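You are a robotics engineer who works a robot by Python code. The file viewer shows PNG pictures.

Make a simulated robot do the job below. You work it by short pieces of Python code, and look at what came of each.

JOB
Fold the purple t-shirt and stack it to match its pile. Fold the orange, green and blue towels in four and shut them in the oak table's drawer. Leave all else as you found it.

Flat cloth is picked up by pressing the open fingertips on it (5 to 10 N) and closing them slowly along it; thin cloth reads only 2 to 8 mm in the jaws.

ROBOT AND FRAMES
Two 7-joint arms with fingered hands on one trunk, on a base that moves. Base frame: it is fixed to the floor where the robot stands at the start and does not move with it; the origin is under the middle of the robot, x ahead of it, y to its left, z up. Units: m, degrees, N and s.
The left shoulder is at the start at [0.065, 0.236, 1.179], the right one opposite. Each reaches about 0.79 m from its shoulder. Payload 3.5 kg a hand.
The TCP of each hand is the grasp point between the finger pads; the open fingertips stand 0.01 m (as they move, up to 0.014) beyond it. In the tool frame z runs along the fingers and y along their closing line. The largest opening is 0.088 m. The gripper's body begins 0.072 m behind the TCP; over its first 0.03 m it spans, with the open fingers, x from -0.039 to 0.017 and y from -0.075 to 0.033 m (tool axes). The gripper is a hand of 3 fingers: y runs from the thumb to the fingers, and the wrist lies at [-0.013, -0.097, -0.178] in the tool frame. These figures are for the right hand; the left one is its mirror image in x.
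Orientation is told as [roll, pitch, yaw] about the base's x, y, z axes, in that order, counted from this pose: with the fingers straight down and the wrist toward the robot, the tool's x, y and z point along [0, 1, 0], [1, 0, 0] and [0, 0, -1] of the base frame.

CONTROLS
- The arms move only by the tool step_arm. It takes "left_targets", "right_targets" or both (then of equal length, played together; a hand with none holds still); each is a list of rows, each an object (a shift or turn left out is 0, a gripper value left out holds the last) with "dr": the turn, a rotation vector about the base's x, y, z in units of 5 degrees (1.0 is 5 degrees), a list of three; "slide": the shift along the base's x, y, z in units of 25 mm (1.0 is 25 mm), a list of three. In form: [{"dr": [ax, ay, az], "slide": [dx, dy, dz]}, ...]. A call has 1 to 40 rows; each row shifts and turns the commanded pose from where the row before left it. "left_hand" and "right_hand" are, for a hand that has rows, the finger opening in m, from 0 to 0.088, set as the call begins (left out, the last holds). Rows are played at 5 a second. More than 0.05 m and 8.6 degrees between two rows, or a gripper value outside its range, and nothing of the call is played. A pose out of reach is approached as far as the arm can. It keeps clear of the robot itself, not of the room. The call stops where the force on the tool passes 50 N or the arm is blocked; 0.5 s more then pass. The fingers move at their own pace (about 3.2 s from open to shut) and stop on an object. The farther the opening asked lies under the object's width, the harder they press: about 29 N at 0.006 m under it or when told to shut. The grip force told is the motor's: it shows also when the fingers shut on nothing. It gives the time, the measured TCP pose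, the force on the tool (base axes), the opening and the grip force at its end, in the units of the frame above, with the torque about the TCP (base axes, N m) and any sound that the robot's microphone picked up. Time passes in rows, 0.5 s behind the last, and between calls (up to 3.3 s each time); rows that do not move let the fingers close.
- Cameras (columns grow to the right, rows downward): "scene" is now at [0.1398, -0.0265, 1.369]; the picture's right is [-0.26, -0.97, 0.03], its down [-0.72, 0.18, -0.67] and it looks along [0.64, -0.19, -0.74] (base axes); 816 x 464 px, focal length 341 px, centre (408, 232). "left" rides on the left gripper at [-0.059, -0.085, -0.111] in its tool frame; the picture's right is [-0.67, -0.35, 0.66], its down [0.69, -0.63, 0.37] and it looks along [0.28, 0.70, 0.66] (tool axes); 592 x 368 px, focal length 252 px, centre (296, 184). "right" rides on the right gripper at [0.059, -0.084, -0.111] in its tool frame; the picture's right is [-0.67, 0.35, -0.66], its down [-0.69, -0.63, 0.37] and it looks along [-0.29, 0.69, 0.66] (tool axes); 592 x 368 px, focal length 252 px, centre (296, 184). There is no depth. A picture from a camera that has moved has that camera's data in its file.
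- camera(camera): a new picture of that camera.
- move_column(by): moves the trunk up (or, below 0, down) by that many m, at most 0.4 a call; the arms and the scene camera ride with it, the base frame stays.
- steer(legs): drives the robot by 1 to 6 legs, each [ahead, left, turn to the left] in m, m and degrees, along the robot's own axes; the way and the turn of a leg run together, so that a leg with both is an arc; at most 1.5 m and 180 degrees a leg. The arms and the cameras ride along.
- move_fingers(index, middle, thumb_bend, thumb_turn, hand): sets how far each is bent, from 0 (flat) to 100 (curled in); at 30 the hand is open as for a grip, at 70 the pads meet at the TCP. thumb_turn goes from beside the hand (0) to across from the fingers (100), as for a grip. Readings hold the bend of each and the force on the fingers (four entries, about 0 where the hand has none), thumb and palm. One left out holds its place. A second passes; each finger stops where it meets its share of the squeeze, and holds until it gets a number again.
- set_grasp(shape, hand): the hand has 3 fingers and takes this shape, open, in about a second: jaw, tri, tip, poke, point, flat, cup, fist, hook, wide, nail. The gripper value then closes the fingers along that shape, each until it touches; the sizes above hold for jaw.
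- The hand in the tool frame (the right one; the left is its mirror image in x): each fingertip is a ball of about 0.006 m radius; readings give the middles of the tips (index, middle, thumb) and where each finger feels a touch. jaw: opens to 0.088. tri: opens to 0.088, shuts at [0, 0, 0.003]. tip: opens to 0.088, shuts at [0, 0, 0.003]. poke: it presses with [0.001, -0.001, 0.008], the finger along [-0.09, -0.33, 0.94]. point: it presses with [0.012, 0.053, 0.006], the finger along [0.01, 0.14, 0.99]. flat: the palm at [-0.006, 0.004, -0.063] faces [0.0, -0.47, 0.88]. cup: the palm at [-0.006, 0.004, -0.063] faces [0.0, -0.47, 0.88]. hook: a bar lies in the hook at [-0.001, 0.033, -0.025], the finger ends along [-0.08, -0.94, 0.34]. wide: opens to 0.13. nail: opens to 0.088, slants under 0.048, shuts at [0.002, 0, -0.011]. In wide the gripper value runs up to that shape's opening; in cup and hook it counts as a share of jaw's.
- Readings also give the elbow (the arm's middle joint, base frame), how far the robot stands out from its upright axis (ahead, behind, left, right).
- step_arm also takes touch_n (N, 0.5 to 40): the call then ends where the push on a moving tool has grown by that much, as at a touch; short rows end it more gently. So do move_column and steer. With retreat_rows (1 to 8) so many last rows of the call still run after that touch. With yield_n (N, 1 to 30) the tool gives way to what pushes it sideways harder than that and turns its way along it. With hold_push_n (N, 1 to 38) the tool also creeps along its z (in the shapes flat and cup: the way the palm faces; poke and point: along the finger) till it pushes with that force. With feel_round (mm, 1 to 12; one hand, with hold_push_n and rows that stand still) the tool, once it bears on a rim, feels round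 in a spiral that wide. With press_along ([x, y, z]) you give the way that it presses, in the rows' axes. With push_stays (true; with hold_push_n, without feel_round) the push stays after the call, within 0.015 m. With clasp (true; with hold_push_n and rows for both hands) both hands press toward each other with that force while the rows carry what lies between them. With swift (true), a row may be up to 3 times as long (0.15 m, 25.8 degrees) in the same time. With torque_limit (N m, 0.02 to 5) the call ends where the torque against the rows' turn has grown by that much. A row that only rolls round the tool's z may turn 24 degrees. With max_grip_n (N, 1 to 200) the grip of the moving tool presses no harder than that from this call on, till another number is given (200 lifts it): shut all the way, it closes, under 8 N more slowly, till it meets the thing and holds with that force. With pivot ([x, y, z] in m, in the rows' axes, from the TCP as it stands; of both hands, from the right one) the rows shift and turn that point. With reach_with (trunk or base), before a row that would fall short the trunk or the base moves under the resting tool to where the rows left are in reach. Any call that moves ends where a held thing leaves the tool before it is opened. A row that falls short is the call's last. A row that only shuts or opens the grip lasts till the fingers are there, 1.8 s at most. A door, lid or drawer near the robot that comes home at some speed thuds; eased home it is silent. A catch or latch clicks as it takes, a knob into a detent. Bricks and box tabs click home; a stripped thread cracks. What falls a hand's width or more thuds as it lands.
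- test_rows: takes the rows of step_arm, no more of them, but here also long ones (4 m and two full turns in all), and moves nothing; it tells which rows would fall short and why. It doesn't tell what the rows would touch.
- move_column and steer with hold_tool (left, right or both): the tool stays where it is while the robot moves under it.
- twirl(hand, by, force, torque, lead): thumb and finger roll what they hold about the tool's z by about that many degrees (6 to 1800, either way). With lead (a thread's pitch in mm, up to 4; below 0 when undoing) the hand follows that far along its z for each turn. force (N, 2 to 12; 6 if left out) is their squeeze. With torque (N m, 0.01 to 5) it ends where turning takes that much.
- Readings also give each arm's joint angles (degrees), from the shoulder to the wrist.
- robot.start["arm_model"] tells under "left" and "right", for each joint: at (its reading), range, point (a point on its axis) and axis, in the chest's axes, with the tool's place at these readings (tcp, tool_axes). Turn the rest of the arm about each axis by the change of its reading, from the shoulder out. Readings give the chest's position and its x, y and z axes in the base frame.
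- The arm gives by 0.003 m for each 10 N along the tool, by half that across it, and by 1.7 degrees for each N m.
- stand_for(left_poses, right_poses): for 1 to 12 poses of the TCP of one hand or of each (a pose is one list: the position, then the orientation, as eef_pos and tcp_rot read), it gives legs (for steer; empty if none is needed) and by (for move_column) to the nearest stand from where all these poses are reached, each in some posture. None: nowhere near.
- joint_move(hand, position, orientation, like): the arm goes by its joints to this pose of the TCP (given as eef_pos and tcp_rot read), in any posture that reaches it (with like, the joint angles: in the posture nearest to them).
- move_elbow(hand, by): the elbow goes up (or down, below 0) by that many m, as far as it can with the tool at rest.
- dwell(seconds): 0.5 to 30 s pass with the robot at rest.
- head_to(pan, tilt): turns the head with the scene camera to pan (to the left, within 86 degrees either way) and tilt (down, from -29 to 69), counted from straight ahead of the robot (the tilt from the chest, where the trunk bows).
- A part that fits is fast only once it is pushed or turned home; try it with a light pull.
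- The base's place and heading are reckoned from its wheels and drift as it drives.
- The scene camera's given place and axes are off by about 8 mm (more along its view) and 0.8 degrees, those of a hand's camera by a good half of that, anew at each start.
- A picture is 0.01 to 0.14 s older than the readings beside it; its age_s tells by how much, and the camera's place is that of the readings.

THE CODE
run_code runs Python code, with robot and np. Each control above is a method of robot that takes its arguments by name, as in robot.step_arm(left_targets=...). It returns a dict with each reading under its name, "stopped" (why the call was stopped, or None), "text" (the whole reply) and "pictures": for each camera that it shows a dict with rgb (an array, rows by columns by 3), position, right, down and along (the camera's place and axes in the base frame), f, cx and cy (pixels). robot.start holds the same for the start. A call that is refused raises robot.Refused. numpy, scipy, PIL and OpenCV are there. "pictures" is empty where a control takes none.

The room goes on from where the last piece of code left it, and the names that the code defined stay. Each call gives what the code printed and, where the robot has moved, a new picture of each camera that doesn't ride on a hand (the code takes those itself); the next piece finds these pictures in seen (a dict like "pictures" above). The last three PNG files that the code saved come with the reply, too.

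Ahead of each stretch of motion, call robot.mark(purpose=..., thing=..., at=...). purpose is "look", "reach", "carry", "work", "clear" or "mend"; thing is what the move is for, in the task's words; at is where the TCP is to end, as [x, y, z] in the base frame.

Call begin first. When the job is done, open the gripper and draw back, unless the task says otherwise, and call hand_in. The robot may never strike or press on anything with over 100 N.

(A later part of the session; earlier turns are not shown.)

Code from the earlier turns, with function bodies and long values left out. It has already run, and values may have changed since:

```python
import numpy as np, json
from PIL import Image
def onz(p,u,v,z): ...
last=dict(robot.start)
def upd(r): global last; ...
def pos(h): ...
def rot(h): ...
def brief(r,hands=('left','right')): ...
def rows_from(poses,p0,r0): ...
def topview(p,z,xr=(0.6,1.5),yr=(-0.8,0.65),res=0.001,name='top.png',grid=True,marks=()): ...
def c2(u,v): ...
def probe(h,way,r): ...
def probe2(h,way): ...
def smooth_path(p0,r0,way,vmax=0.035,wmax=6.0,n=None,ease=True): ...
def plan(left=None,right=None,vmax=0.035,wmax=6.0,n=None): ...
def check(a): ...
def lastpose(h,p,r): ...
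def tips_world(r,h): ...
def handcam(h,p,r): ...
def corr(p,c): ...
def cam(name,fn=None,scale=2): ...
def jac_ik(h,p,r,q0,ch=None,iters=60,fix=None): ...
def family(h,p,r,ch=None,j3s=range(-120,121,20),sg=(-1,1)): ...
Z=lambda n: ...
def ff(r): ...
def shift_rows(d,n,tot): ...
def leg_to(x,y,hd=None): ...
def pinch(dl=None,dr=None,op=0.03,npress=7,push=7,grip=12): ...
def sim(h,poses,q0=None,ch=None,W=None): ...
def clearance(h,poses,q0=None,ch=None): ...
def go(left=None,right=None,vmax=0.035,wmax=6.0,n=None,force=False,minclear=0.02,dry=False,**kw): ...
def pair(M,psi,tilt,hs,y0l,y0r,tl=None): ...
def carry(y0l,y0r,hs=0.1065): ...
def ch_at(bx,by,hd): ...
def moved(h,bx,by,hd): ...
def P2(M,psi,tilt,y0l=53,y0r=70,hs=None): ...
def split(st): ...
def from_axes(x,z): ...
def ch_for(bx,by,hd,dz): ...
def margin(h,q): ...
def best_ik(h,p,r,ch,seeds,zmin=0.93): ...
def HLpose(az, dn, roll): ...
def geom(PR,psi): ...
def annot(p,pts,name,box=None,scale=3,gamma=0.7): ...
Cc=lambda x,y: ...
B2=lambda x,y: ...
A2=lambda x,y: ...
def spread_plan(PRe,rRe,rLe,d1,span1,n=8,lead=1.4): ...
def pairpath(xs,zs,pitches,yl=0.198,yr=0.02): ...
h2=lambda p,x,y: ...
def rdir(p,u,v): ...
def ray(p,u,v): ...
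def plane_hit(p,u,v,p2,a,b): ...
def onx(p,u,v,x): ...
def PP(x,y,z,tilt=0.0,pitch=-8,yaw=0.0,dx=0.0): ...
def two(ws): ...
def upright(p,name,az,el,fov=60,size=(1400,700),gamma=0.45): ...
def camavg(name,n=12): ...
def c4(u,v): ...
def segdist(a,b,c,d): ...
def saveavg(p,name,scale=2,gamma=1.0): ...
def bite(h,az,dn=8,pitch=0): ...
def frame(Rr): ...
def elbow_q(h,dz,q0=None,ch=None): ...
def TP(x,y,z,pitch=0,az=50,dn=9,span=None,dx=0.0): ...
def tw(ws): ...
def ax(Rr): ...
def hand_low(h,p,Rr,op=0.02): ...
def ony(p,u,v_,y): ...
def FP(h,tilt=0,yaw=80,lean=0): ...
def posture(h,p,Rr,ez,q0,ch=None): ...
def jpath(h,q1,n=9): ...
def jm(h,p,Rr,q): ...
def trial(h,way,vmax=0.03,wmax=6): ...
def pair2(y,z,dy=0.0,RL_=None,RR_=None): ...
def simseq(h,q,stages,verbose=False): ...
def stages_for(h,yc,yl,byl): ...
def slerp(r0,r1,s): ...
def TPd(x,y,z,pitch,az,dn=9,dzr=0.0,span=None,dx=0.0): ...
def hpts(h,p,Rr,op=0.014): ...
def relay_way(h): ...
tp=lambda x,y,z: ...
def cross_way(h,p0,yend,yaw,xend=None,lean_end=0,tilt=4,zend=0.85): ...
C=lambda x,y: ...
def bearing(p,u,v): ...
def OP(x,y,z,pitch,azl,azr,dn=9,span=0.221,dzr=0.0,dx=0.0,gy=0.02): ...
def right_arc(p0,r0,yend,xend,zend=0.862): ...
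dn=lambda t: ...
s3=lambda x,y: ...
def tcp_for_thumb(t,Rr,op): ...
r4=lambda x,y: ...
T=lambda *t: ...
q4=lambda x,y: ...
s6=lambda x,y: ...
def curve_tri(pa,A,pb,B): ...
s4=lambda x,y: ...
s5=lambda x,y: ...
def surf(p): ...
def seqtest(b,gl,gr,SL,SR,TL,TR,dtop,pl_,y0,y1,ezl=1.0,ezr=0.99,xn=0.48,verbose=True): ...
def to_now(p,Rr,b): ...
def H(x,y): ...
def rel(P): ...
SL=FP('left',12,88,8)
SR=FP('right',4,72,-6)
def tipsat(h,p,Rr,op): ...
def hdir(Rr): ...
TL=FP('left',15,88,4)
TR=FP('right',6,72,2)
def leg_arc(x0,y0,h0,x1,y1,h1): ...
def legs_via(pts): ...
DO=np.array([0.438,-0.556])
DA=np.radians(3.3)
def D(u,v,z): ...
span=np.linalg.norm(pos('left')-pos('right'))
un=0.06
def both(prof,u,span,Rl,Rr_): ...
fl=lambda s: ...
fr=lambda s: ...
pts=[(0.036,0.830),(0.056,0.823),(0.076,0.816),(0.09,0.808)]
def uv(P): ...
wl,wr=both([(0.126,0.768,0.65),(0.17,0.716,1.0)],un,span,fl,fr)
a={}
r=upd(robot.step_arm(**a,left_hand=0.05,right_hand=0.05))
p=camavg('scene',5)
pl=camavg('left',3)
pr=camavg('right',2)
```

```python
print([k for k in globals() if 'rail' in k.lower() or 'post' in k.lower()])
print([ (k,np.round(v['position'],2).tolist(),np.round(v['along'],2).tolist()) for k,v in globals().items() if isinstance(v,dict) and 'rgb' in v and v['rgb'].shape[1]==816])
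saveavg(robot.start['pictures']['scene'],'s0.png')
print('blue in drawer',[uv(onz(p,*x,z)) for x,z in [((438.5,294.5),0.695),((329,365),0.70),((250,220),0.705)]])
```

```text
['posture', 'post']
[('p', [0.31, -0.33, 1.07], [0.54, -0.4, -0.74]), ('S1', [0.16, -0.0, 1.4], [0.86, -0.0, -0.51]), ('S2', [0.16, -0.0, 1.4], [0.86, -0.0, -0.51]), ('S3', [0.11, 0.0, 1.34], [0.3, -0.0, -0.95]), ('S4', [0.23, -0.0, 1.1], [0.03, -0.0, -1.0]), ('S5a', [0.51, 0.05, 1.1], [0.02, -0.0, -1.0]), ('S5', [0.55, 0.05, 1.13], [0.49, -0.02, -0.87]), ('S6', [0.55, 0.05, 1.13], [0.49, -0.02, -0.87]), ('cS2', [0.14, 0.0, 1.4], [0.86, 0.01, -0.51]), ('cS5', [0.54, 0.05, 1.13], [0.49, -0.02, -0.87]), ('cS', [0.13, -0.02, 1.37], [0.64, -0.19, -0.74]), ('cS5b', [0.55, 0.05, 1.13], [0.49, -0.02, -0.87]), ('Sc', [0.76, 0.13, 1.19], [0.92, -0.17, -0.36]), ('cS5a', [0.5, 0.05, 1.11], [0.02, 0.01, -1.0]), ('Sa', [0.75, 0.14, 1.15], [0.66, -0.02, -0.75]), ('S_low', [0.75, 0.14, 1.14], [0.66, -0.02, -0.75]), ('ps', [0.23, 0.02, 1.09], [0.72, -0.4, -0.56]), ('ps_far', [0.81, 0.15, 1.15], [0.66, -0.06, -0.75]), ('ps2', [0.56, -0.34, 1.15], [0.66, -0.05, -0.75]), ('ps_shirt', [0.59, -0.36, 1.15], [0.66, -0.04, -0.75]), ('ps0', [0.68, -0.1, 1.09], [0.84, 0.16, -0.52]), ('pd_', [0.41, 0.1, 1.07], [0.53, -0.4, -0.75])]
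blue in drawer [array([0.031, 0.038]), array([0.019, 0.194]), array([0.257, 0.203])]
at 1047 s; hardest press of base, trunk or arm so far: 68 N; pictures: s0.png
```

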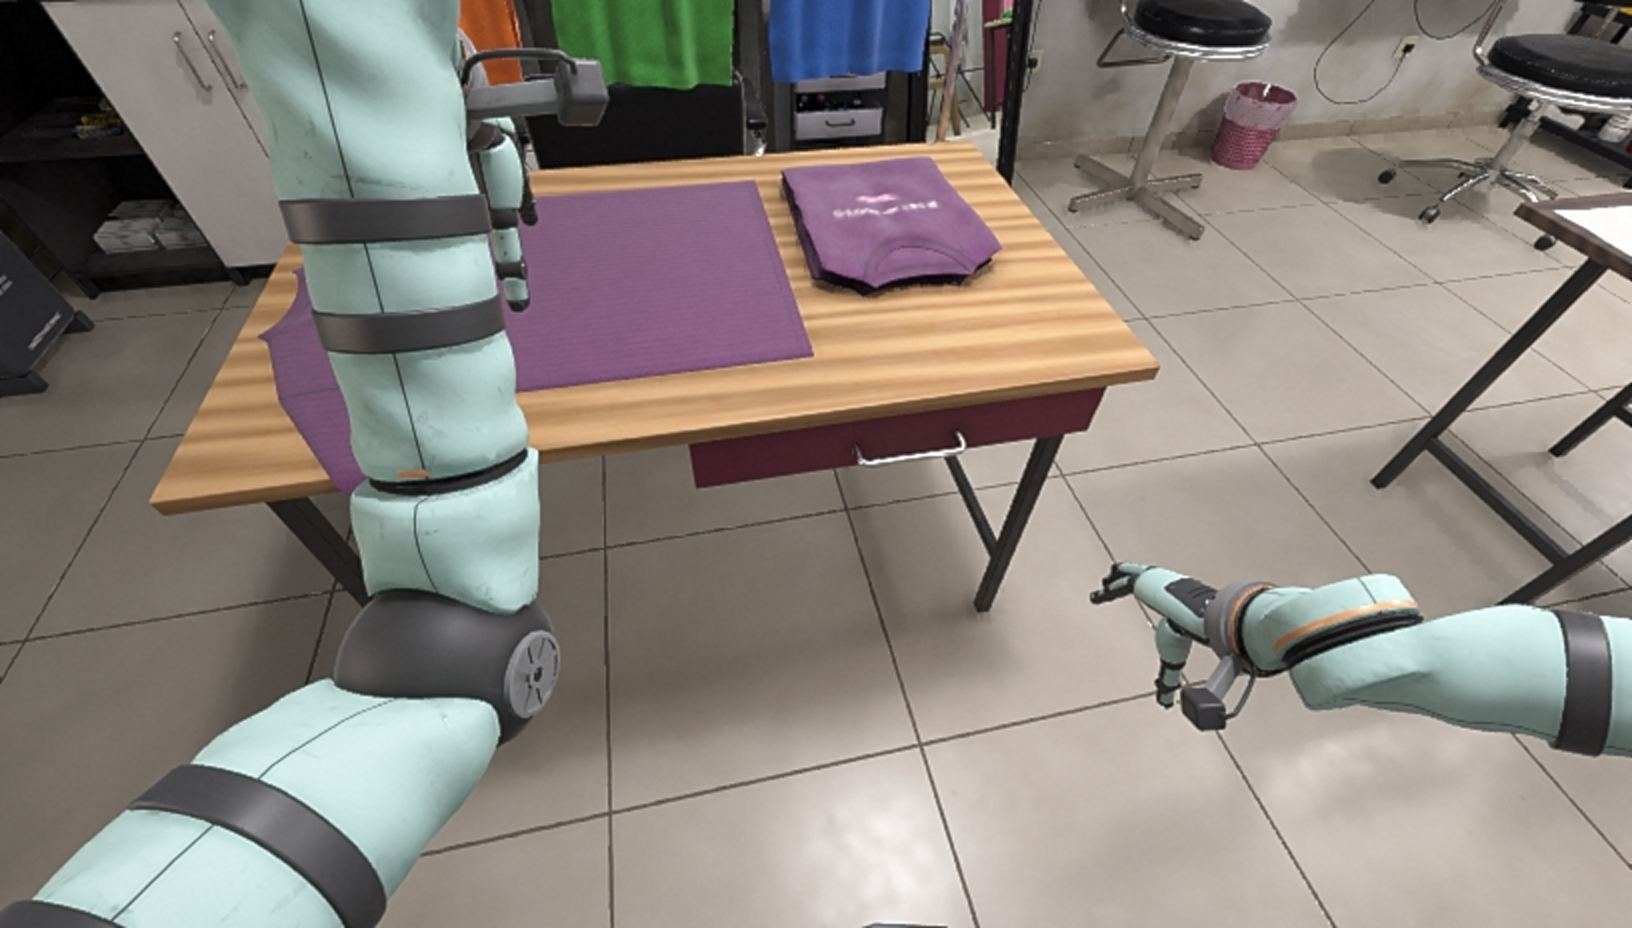

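```python
bx,by,bh=last['robot x, y, heading']
oL=FP('left',12,94,8);oR=FP('right',4,70,-6)
ogl=np.array([0.975,0.35,0.817]);ogr=np.array([0.815,0.375,0.817])
for B in [(0.29,0.62),(0.28,0.52),(0.25,0.52),(0.25,0.42),(0.22,0.45),(0.32,0.58)]:
  ch1=ch_for(*B,bh,-0.052);PB=(0.0,0.09);ch2=ch_for(*PB,bh,-0.052);out=[]
  for h,g,Rs,Rt,Re,u in(('left',ogl,oL,TL,FP('left',12,86,-10),0.222),('right',ogr,oR,TR,FP('right',4,74,10),0.06)):
    rdy=g+[bx-B[0],by-B[1],0.11];top=g+[-0.02,0,0.17];p2=top+[PB[0]-B[0],PB[1]-B[1],0]
    o=simseq(h,np.array(last[h+'_joint angles']),[(None,pos(h),rot(h),[(pos(h)+[0,0,0.08],rot(h)),(rdy,Rs)]),(ch1,g+[0,0,0.11],Rs,[(g,Rs)]),(ch1,g,Rs,[(top,Rt)]),(ch2,p2,Rt,[(D(u,0.30,0.85),Rt),(D(u,0.48,0.716),Re)])])
    out.append((h,[float(x[0]) for x in o],[x[1] for x in o],float(max(x[2] for x in o)),o[1][4].round(2),o[-1][4].round(2)))
  print(B);[print('   ',x) for x in out]
```

```text
(0.29, 0.62)
    ('left', [0.079, 0.104, 0.116, 0.082], [39, 39, 34, 35], 0.0002, array([0.83, 0.72, 0.92]), array([0.54, 0.28, 0.93]))
    ('right', [0.115, 0.109, 0.118, 0.033], [17, 19, 12, 12], 0.0002, array([0.57, 0.12, 0.94]), array([ 0.26, -0.42,  0.84]))
(0.28, 0.52)
    ('left', [0.079, 0.101, 0.114, 0.082], [34, 34, 36, 38], 0.0003, array([0.82, 0.71, 0.92]), array([0.54, 0.28, 0.93]))
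    ('right', [0.113, 0.115, 0.124, 0.03], [24, 26, 21, 14], 0.0003, array([0.61, 0.08, 0.95]), array([ 0.26, -0.42,  0.84]))
(0.25, 0.52)
    ('left', [0.079, 0.101, 0.113, 0.082], [32, 32, 35, 37], 0.0003, array([0.8 , 0.7 , 0.92]), array([0.54, 0.28, 0.93]))
    ('right', [0.114, 0.113, 0.122, 0.029], [24, 26, 21, 15], 0.0003, array([0.6 , 0.09, 0.94]), array([ 0.26, -0.42,  0.84]))
(0.25, 0.42)
    ('left', [0.079, 0.101, 0.112, 0.082], [25, 25, 28, 31], 0.0003, array([0.78, 0.68, 0.92]), array([0.54, 0.28, 0.93]))
    ('right', [0.115, 0.111, 0.119, 0.028], [28, 30, 27, 15], 0.0003, array([0.62, 0.07, 0.96]), array([ 0.26, -0.42,  0.84]))
(0.22, 0.45)
    ('left', [0.079, 0.087, 0.097, 0.082], [26, 26, 30, 32], 0.0003, array([0.76, 0.66, 0.91]), array([0.54, 0.28, 0.93]))
    ('right', [0.115, 0.117, 0.126, 0.028], [27, 28, 25, 15], 0.0003, array([0.59, 0.09, 0.95]), array([ 0.26, -0.42,  0.84]))
(0.32, 0.58)
    ('left', [0.079, 0.104, 0.116, 0.082], [40, 40, 36, 37], 0.0002, array([0.86, 0.73, 0.92]), array([0.54, 0.28, 0.93]))
    ('right', [0.114, 0.113, 0.122, 0.032], [20, 22, 15, 13], 0.0003, array([0.61, 0.08, 0.94]), array([ 0.26, -0.42,  0.84]))
at 1047 s; hardest press of base, trunk or arm so far: 68 N; pictures: none, as the robot has not moved
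```

```python
B=(0.30,0.52)
robot.mark(purpose='reach',thing='orange towel',at=(ogr+[0,0,0.115]).tolist())
off=np.array([bx-B[0],by-B[1],0.115])
go(left=[(pos('left')+[0,0,0.07],rot('left')),(ogl+off,oL)],right=[(pos('right')+[0,0,0.07],rot('right')),(ogr+off,oR)],vmax=0.03,left_hand=0.06,right_hand=0.065)
p=camavg('scene',3);annot(p,[],'s1.png',box=(200,110,500,380),scale=4,gamma=0.6)
upd(robot.head_to(pan=10,tilt=22))
r=upd(robot.steer(legs=legs_via([(0.08,0.17,None),(B[0],B[1],None)])));brief(r);print([l for l in r['text'].split('\n') if 'lean' in l or 'stop' in l])
p=camavg('scene',6);saveavg(p,'s0.png');pl=camavg('left',3);pr=camavg('right',3)
a=topview(p,0.82,(0.70,1.10),(0.14,0.48),0.0007,'t0.png');b=topview(pl,0.82,(0.70,1.10),(0.14,0.48),0.0007,'t1.png');c=topview(pr,0.82,(0.70,1.10),(0.14,0.48),0.0007,'t2.png')
im=np.hstack([np.array(Image.open(f)) for f in('t0.png','t1.png','t2.png')])
Image.open('s1.png').save('s2.png');saveavg(p,'s0.png');Image.fromarray(im).save('t3.png')
```

```text
t=1049.4 stopped=None base=[-0.0091, -0.2047, -19.9] chest=[0.1084, -0.2441, 0.9053]
  left p=[0.6653, -0.375, 0.9315] r=[11.6, -7.3, -95.8] F=[0.6, 0.1, 1.0] w=0.0633 gf=0.1 q=[122.3, 57.7, -57.1, 77.4, 129.9, -82.6, -4.4] elb=[0.534, -0.019, 0.977]
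  right p=[0.5062, -0.3504, 0.932] r=[-3.8, 4.6, 69.4] F=[-0.3, -0.3, 1.3] w=0.0644 gf=0.0 q=[132.5, 48.7, -61.3, 93.1, 140.1, -92.2, 16.9] elb=[0.316, -0.643, 1.015]
t=1055.5 stopped=None base=[0.302, 0.5035, -19.4] chest=[0.4117, 0.466, 0.9053]
  left p=[0.9698, 0.3405, 0.9319] r=[11.8, -7.1, -95.2] F=[-0.7, -0.6, 0.7] w=0.0633 gf=0.1 q=[122.4, 57.7, -57.1, 77.4, 129.8, -82.8, -4.3] elb=[0.835, 0.695, 0.978]
  right p=[0.8106, 0.3638, 0.9321] r=[-3.9, 4.6, 69.9] F=[-0.6, 0.1, 1.0] w=0.0644 gf=0.0 q=[132.6, 48.6, -61.3, 93.1, 140.1, -92.1, 16.9] elb=[0.622, 0.069, 1.016]
['stops so far: 2']
at 1056 s; hardest press of base, trunk or arm so far: 68 N; pictures: scene, s2.png, s0.png, t3.png
```

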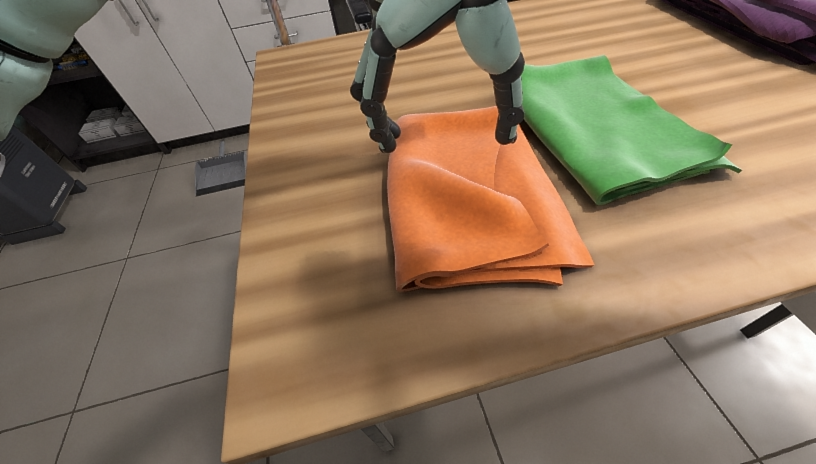

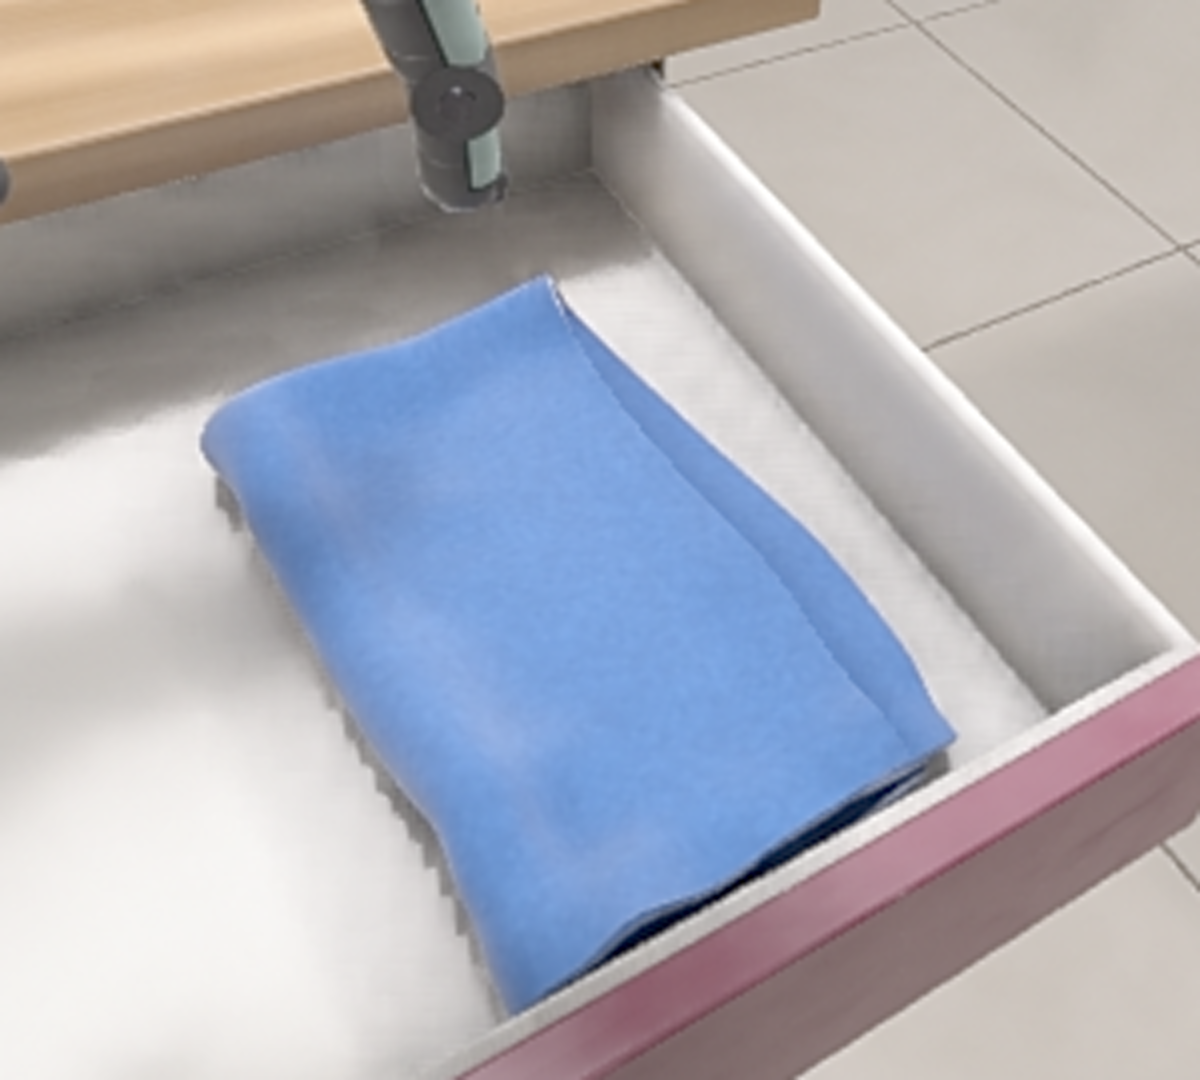

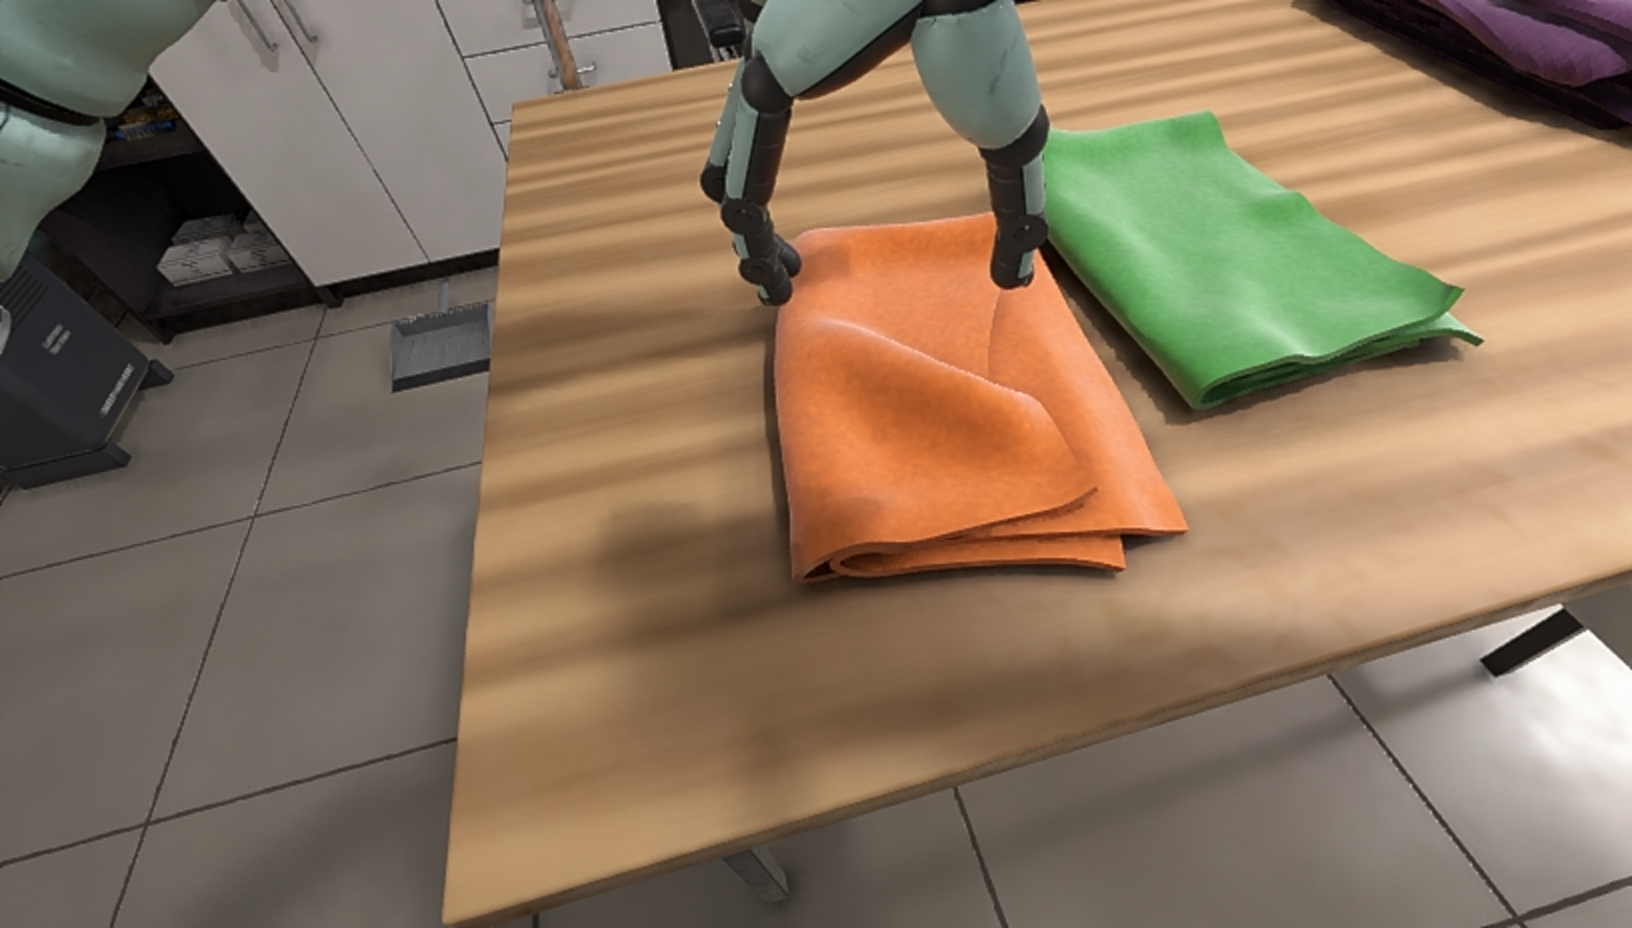

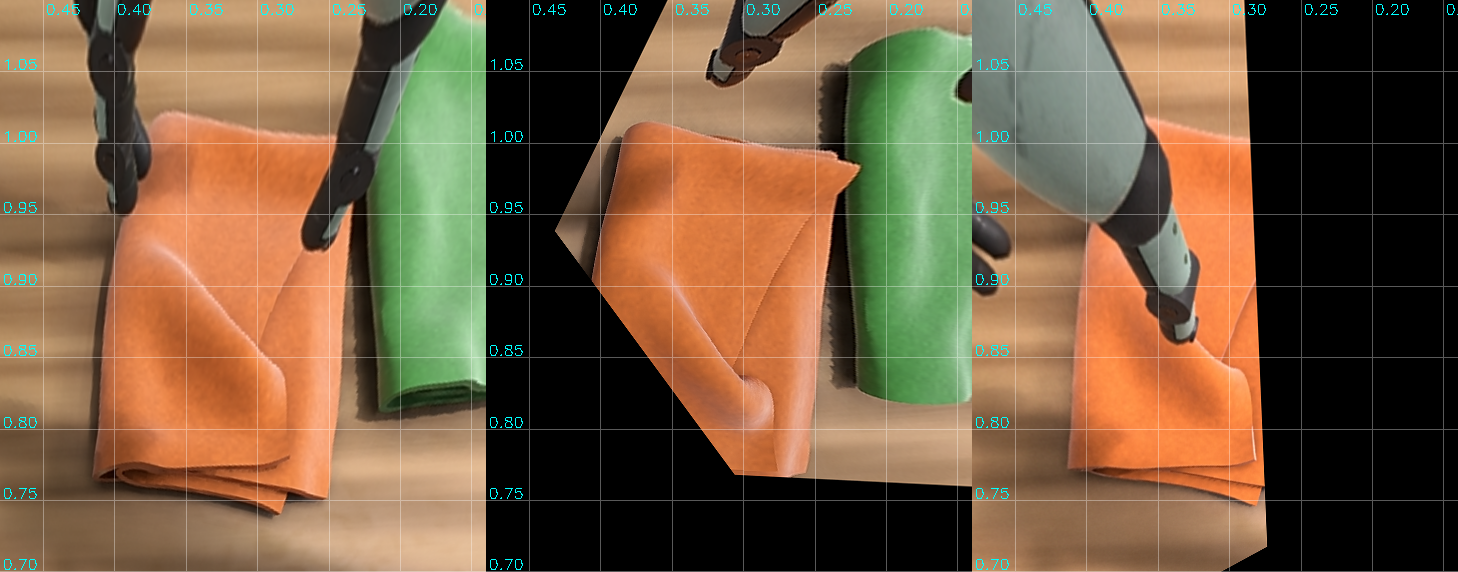

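```python
oL=FP('left',12,96,8);oR=FP('right',4,73,-6)
ogl=np.array([0.968,0.379,0.817]);ogr=np.array([0.812,0.394,0.817])
print(tipsat('left',ogl,oL,0.055));print(tipsat('right',ogr,oR,0.061))
robot.mark(purpose='reach',thing='orange towel',at=ogr.tolist())
go(left=[(ogl+[0,0,0.04],oL),(ogl+[0,0,0.003],oL)],right=[(ogr+[0,0,0.04],oR),(ogr+[0,0,0.003],oR)],vmax=0.014,left_hand=0.055,right_hand=0.061)
r=upd(robot.step_arm(left_targets=Z(6),right_targets=Z(6),hold_push_n=9));brief(r)
for h in('left','right'): print(h,tips_world(r,h).round(4),r[h+'_finger forces'])
pl=camavg('left',2);pr=camavg('right',2);saveavg(pl,'l.png');saveavg(pr,'r.png');p=camavg('scene',3);annot(p,[],'s1.png',box=(330,80,620,310),scale=5)
```

```text
[[0.9593 0.3459 0.8169]
 [0.9729 0.3445 0.8198]
 [0.9727 0.4123 0.8116]]
[[0.8183 0.4301 0.8106]
 [0.8316 0.426  0.8115]
 [0.8011 0.3587 0.8186]]
t=1058.3 stopped=None base=[0.3019, 0.5033, -19.4] chest=[0.4111, 0.466, 0.9055]
  left p=[0.9673, 0.3786, 0.8201] r=[11.9, -6.5, -97.5] F=[0.8, 1.1, 1.0] w=0.0544 gf=0.0 q=[105.0, 64.8, -54.3, 91.5, 122.5, -71.8, -12.0] elb=[0.833, 0.749, 0.916]
  right p=[0.811, 0.3935, 0.8206] r=[-3.9, 4.9, 72.7] F=[-0.6, -0.9, 3.2] w=0.0614 gf=0.0 q=[120.7, 43.9, -64.1, 101.5, 123.3, -81.2, 15.5] elb=[0.644, 0.072, 0.952]
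t=1060.0 stopped=None base=[0.3019, 0.5033, -19.4] chest=[0.4095, 0.4666, 0.9058]
  left p=[0.9676, 0.3777, 0.8147] r=[11.9, -7.1, -97.6] F=[-1.1, 2.3, 7.3] w=0.054 gf=0.0 q=[103.9, 64.4, -54.0, 91.2, 122.0, -70.8, -13.0] elb=[0.834, 0.749, 0.911]
  right p=[0.8109, 0.3933, 0.8159] r=[-3.9, 5.2, 72.6] F=[-0.5, -0.7, 7.7] w=0.0611 gf=0.0 q=[120.2, 43.7, -64.4, 101.4, 122.7, -81.1, 15.3] elb=[0.644, 0.072, 0.948]
left [[0.9582 0.3457 0.8147]
 [0.9727 0.3443 0.8179]
 [0.9726 0.4114 0.8065]] [0.1, 0.0, 0.1, 0.0, 0.1, 0.0]
right [[0.817  0.4294 0.8097]
 [0.8303 0.4242 0.81  ]
 [0.8004 0.3582 0.8157]] [0.1, 0.1, 0.0, 0.0, 0.0, 0.0]
at 1060 s; hardest press of base, trunk or arm so far: 68 N; pictures: scene, l.png, r.png, s1.png
```

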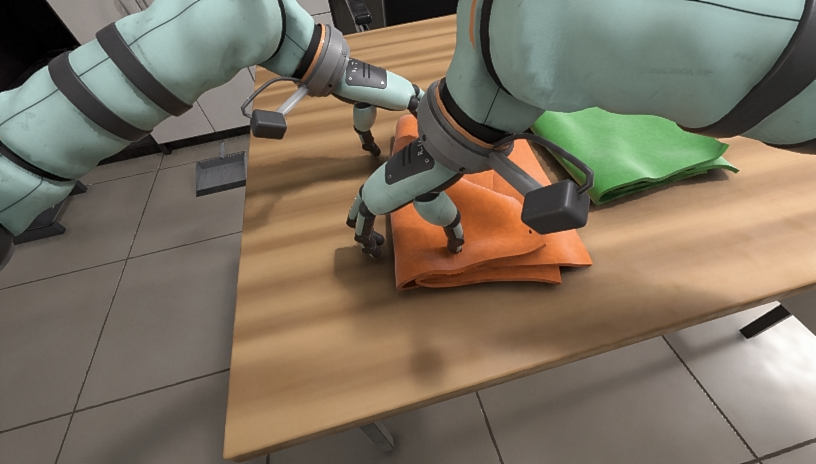

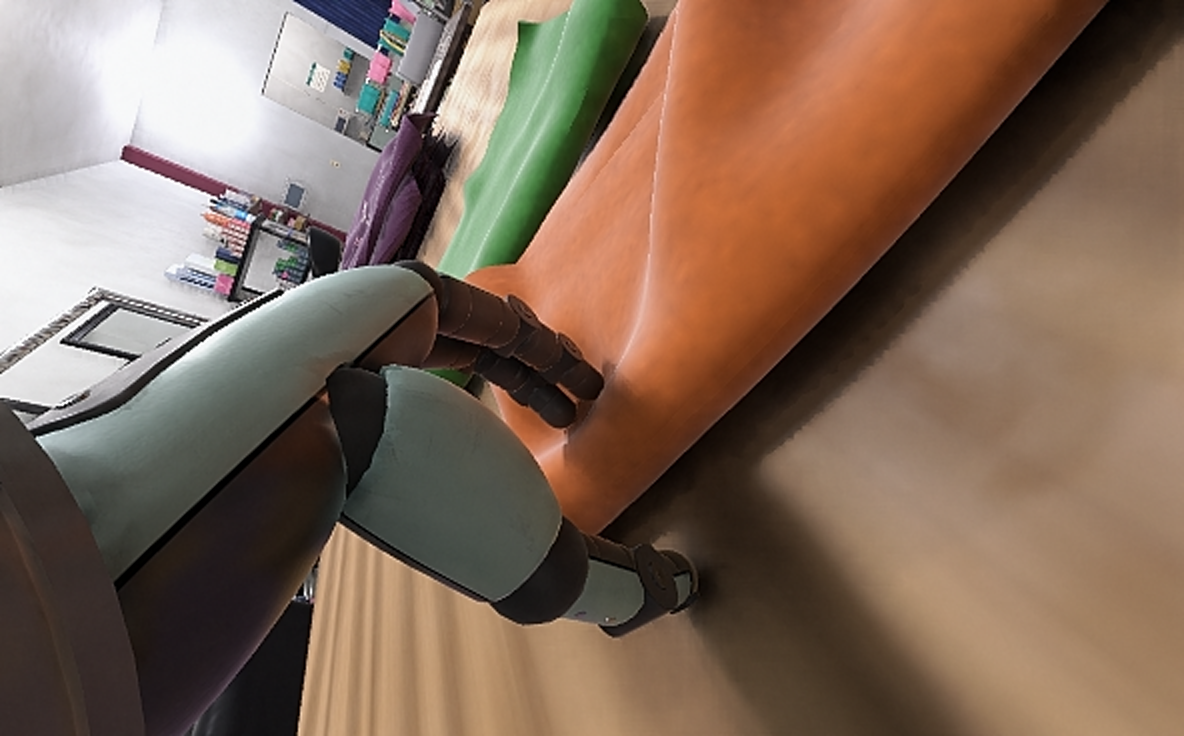

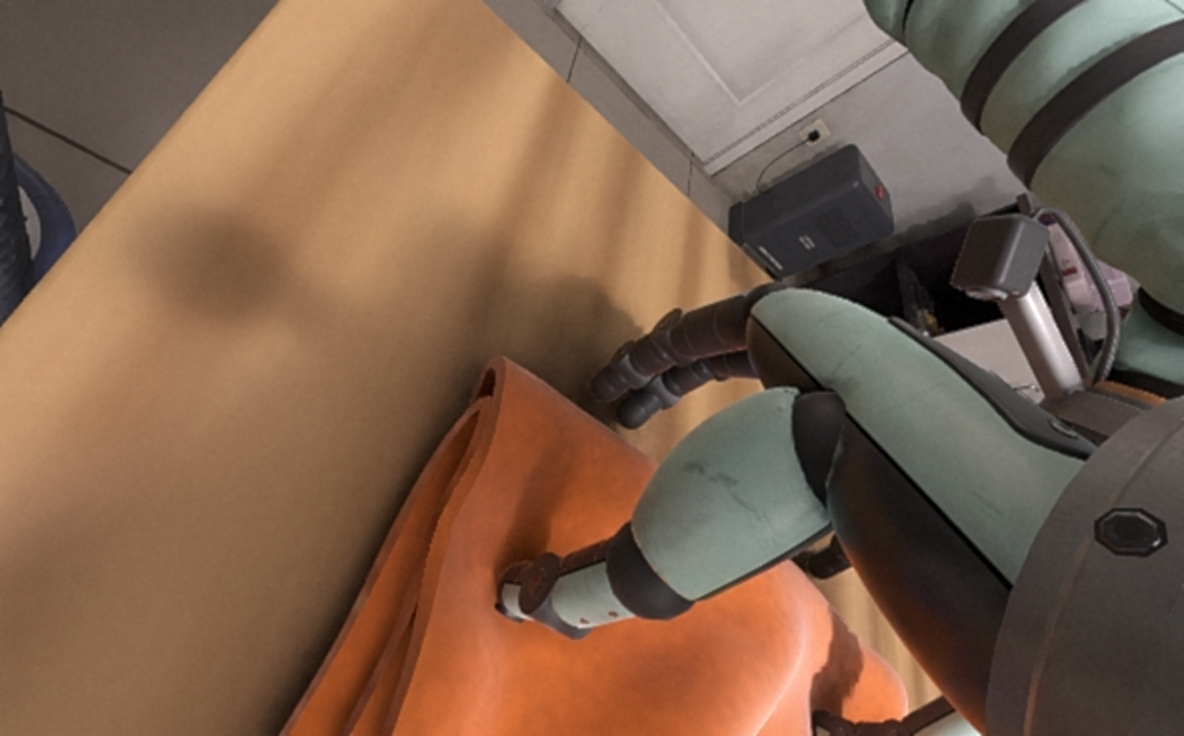

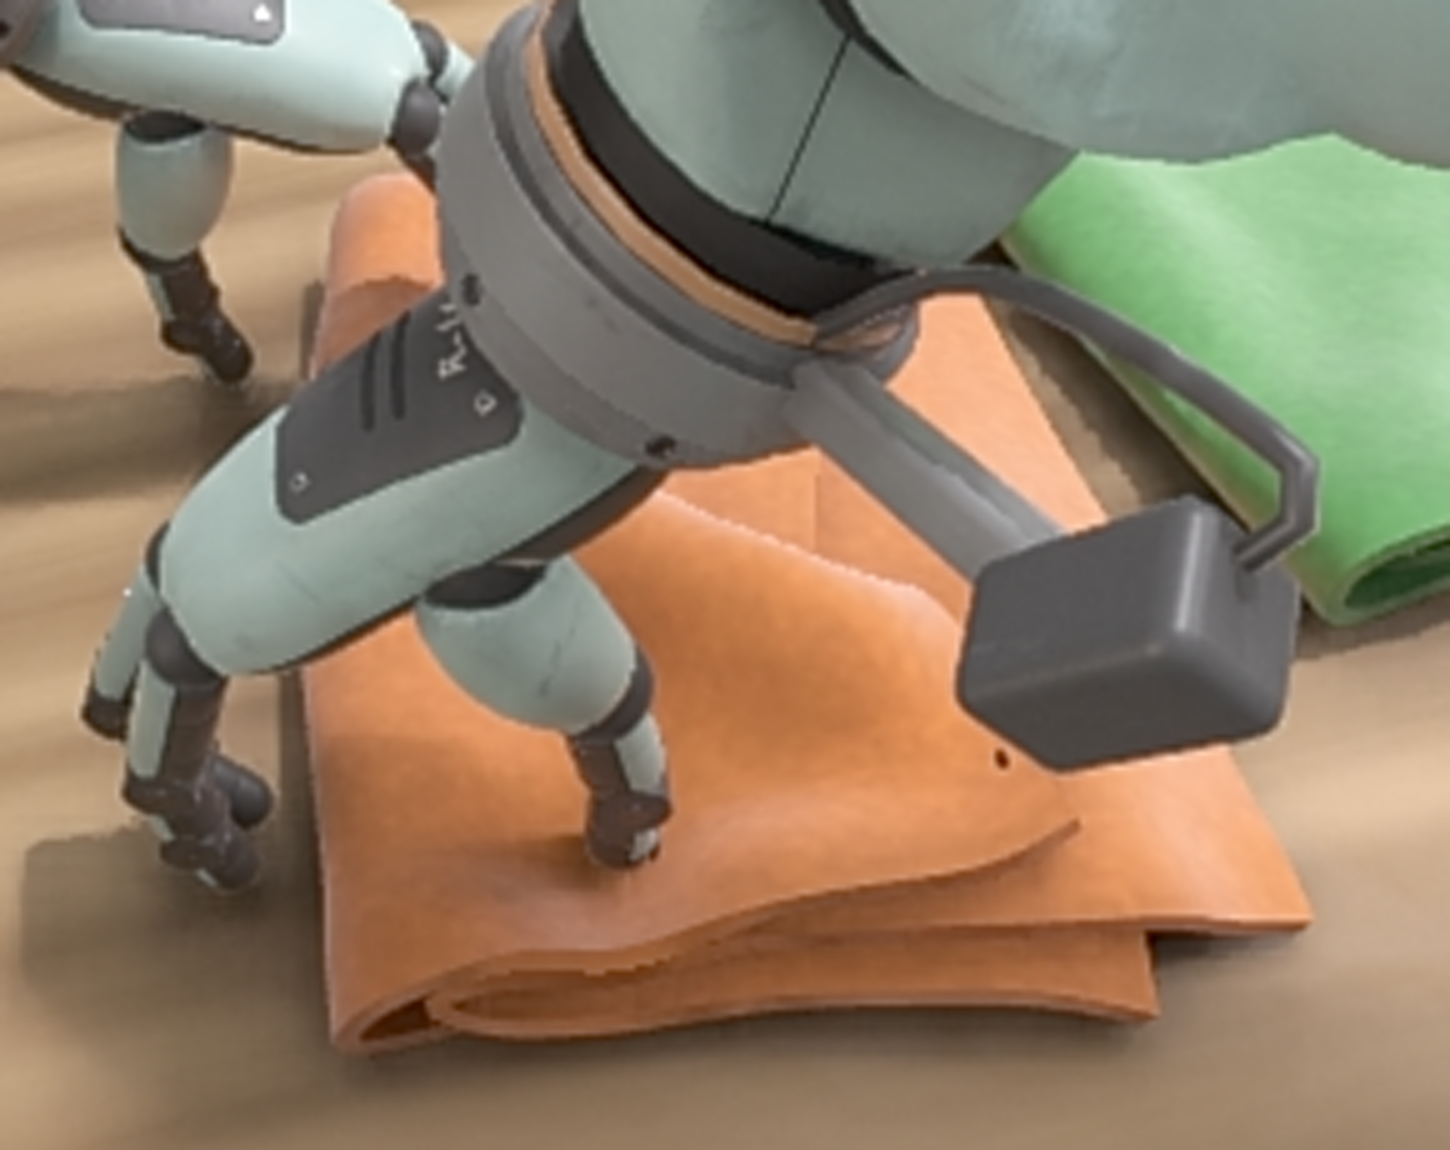

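```python
robot.mark(purpose='work',thing='orange towel',at=(ogr+[-0.005,-0.018,0]).tolist())
dl=hdir(oL)*0.016;dr=-hdir(oR)*0.019
r=upd(robot.step_arm(left_targets=shift_rows(dl,9,14),right_targets=shift_rows(dr,10,14),left_hand=0,right_hand=0,hold_push_n=8,max_grip_n=15));brief(r)
for h in('left','right'): print(h,tips_world(r,h).round(4),r[h+'_fingertips'])
p=camavg('scene',3);annot(p,[],'s2.png',box=(330,80,620,310),scale=4)
GL=pos('left').copy();GR=pos('right').copy()
robot.mark(purpose='carry',thing='orange towel',at=(GR+[0,0,0.06]).tolist())
go(left=[(GL+[0,0,0.06],oL)],right=[(GR+[0,0,0.06],oR)],vmax=0.012)
for h in('left','right'): print(h,last[h+'_fingertips'])
pr=camavg('right',3);saveavg(pr,'r.png');p=camavg('scene',5);annot(p,[],'s1.png',box=(330,60,620,310),scale=4)
```

```text
t=1063.3 stopped=None base=[0.3019, 0.5032, -19.4] chest=[0.4091, 0.4656, 0.9057]
  left p=[0.9647, 0.3603, 0.8192] r=[11.9, -6.8, -97.6] F=[-3.4, -1.2, 8.0] w=0.0092 gf=14.2 q=[105.8, 61.9, -54.8, 89.7, 120.8, -71.2, -11.2] elb=[0.837, 0.734, 0.913]
  right p=[0.8051, 0.3741, 0.8175] r=[-4.1, 5.0, 72.6] F=[1.8, -1.0, 7.8] w=0.003 gf=15.3 q=[119.0, 47.1, -63.4, 103.8, 123.7, -81.4, 14.4] elb=[0.634, 0.056, 0.947]
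left [[0.9592 0.3474 0.8161]
 [0.9735 0.3467 0.819 ]
 [0.9633 0.3667 0.8169]] [[-0.0046, 0.0131, 0.0038], [0.0099, 0.0122, 0.0038], [-0.0025, -0.0064, 0.0011]]
right [[0.8    0.375  0.8142]
 [0.8124 0.3736 0.8133]
 [0.8015 0.3557 0.817 ]] [[0.0054, -0.0004, 0.003], [-0.0068, 0.0021, 0.0045], [-0.0019, -0.0185, 0.0023]]
t=1065.9 stopped=None base=[0.3019, 0.5033, -19.4] chest=[0.4114, 0.4654, 0.9053]
  left p=[0.9669, 0.3617, 0.8744] r=[11.9, -6.4, -97.5] F=[-3.6, 0.4, -0.1] w=0.0089 gf=14.5 q=[112.7, 61.6, -54.1, 85.8, 126.6, -78.8, -8.1] elb=[0.837, 0.724, 0.942]
  right p=[0.8057, 0.3745, 0.8734] r=[-3.4, 4.5, 72.8] F=[1.9, -1.2, 1.0] w=0.0 gf=15.2 q=[125.3, 47.5, -61.4, 99.4, 132.7, -86.5, 14.9] elb=[0.632, 0.063, 0.98]
left [[-0.0055, 0.0128, 0.0047], [0.0102, 0.0114, 0.004], [-0.0016, -0.0059, 0.0011]]
right [[0.0054, -0.0004, 0.003], [-0.0104, 0.0011, 0.0038], [-0.0016, -0.0179, 0.0036]]
at 1066 s; hardest press of base, trunk or arm so far: 68 N; pictures: scene, s2.png, r.png, s1.png
```

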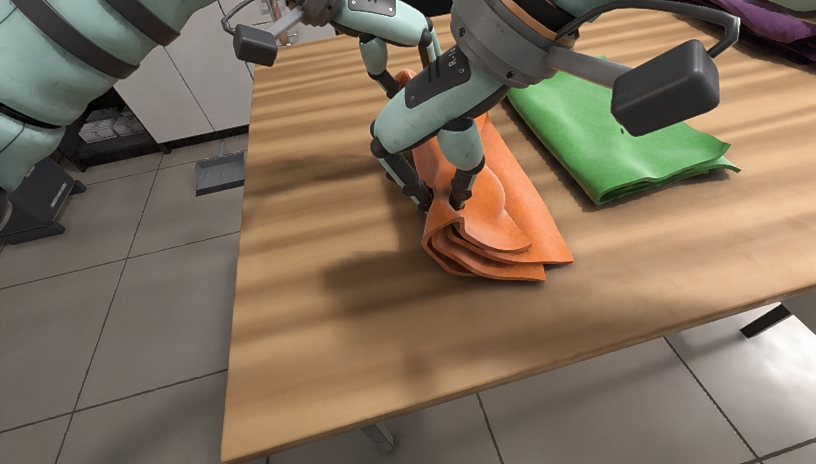

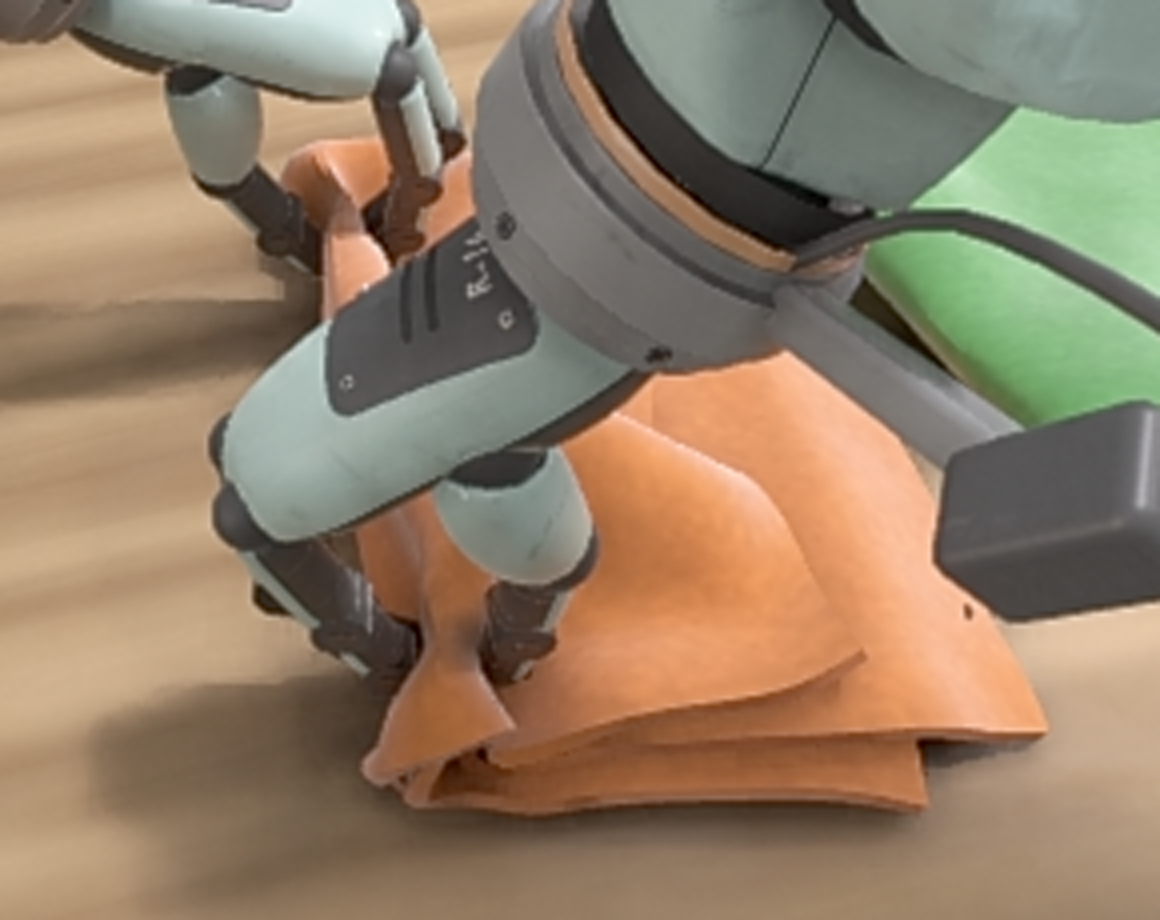

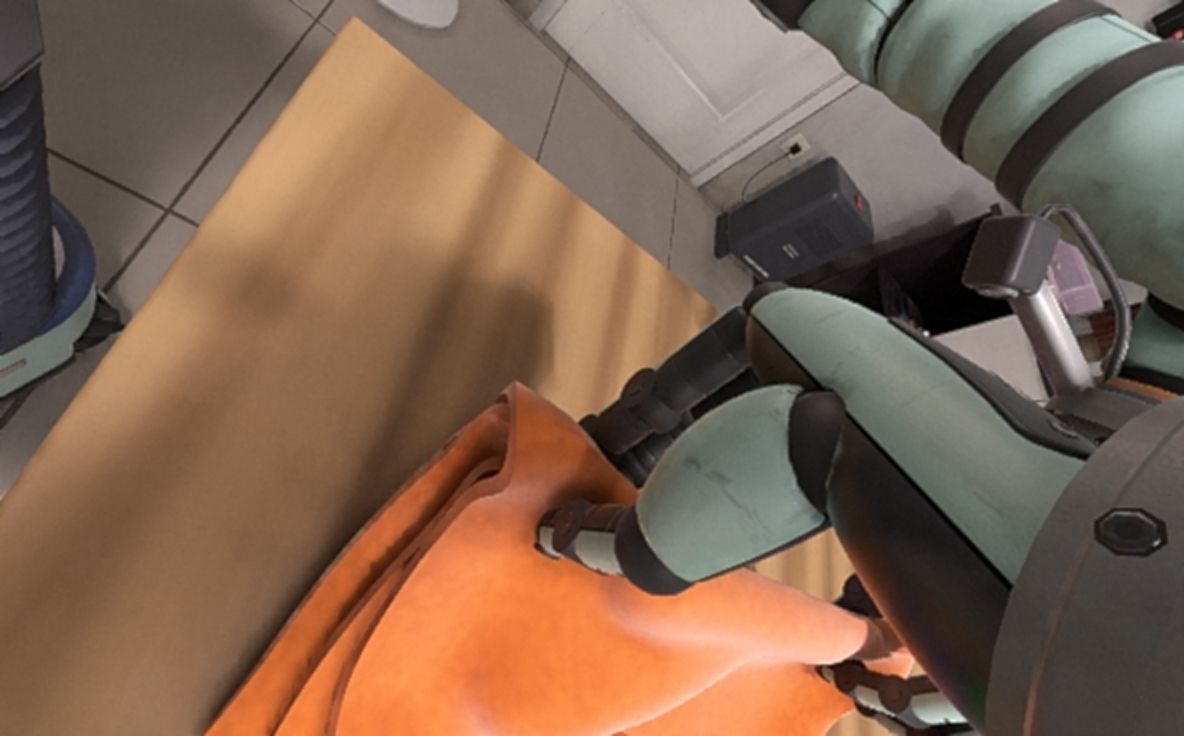

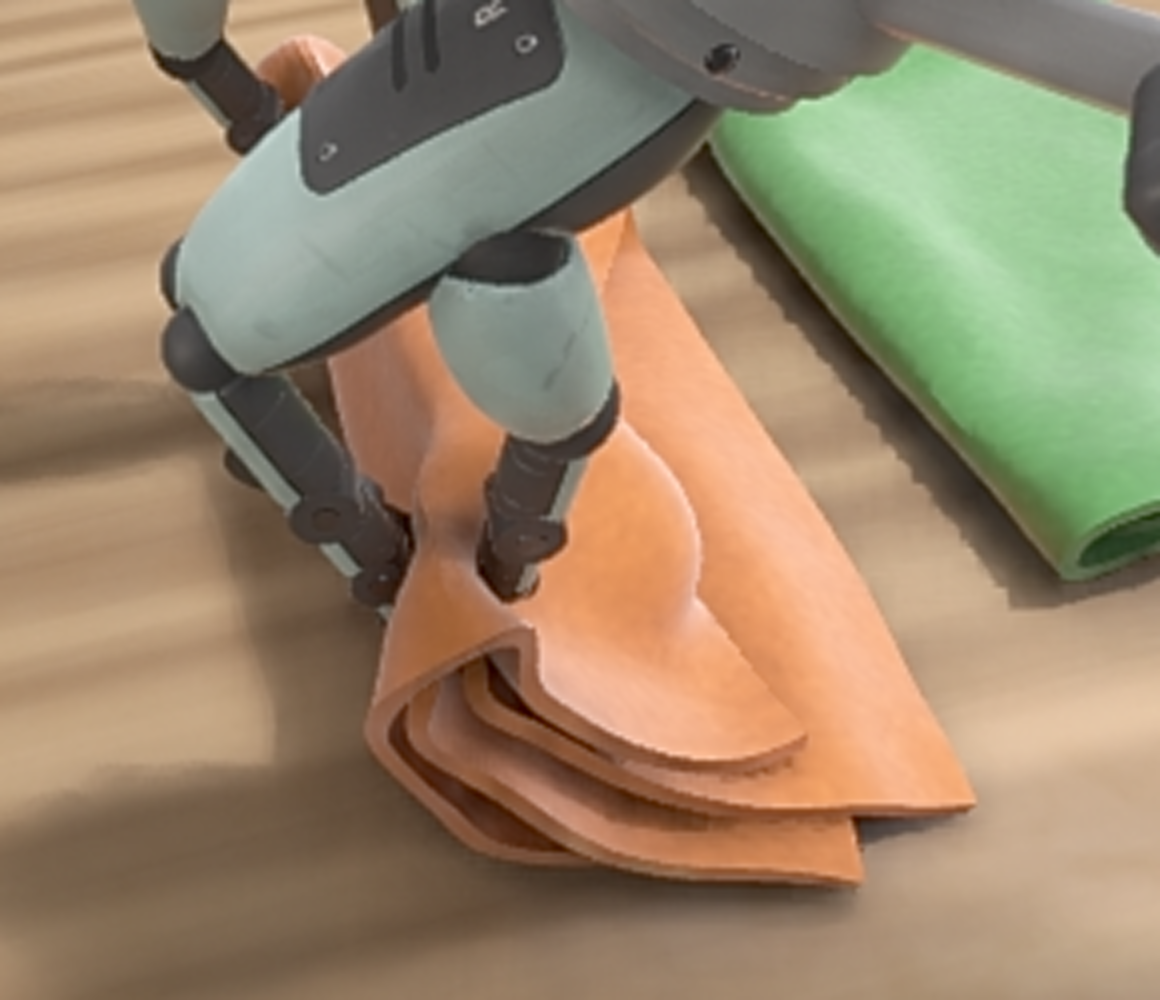

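```python
span=np.linalg.norm(pos('left')-pos('right'));print(span)
tr_=GR+[-0.01,-0.02,0.165];tl_=tr_+span*np.array([np.cos(DA),np.sin(DA),0])
robot.mark(purpose='carry',thing='orange towel',at=tr_.tolist())
go(left=[(tl_,TL)],right=[(tr_,TR)],vmax=0.014)
pl=camavg('left',2);saveavg(pl,'l.png');pr=camavg('right',4);annot(pr,[],'r.png',box=(100,160,480,368),scale=3.5,gamma=0.7);p=camavg('scene',6);annot(p,[],'s1.png',box=(330,0,620,310),scale=3.5)
```

```text
0.16171048203502456
t=1068.5 stopped=None base=[0.3019, 0.5033, -19.4] chest=[0.411, 0.4653, 0.9054]
  left p=[0.9565, 0.3638, 0.9828] r=[15.2, -4.4, -89.2] F=[-3.6, 0.7, 0.2] w=0.007 gf=15.0 q=[128.7, 60.7, -56.9, 81.1, 127.9, -90.0, 7.7] elb=[0.825, 0.706, 1.008]
  right p=[0.7954, 0.3546, 0.9832] r=[-6.1, -3.8, 72.4] F=[5.0, 2.4, -1.2] w=0.0 gf=15.2 q=[131.9, 53.1, -53.9, 94.7, 142.7, -90.5, 13.8] elb=[0.606, 0.05, 1.019]
at 1070 s; hardest press of base, trunk or arm so far: 68 N; pictures: scene, l.png, r.png, s1.png
```

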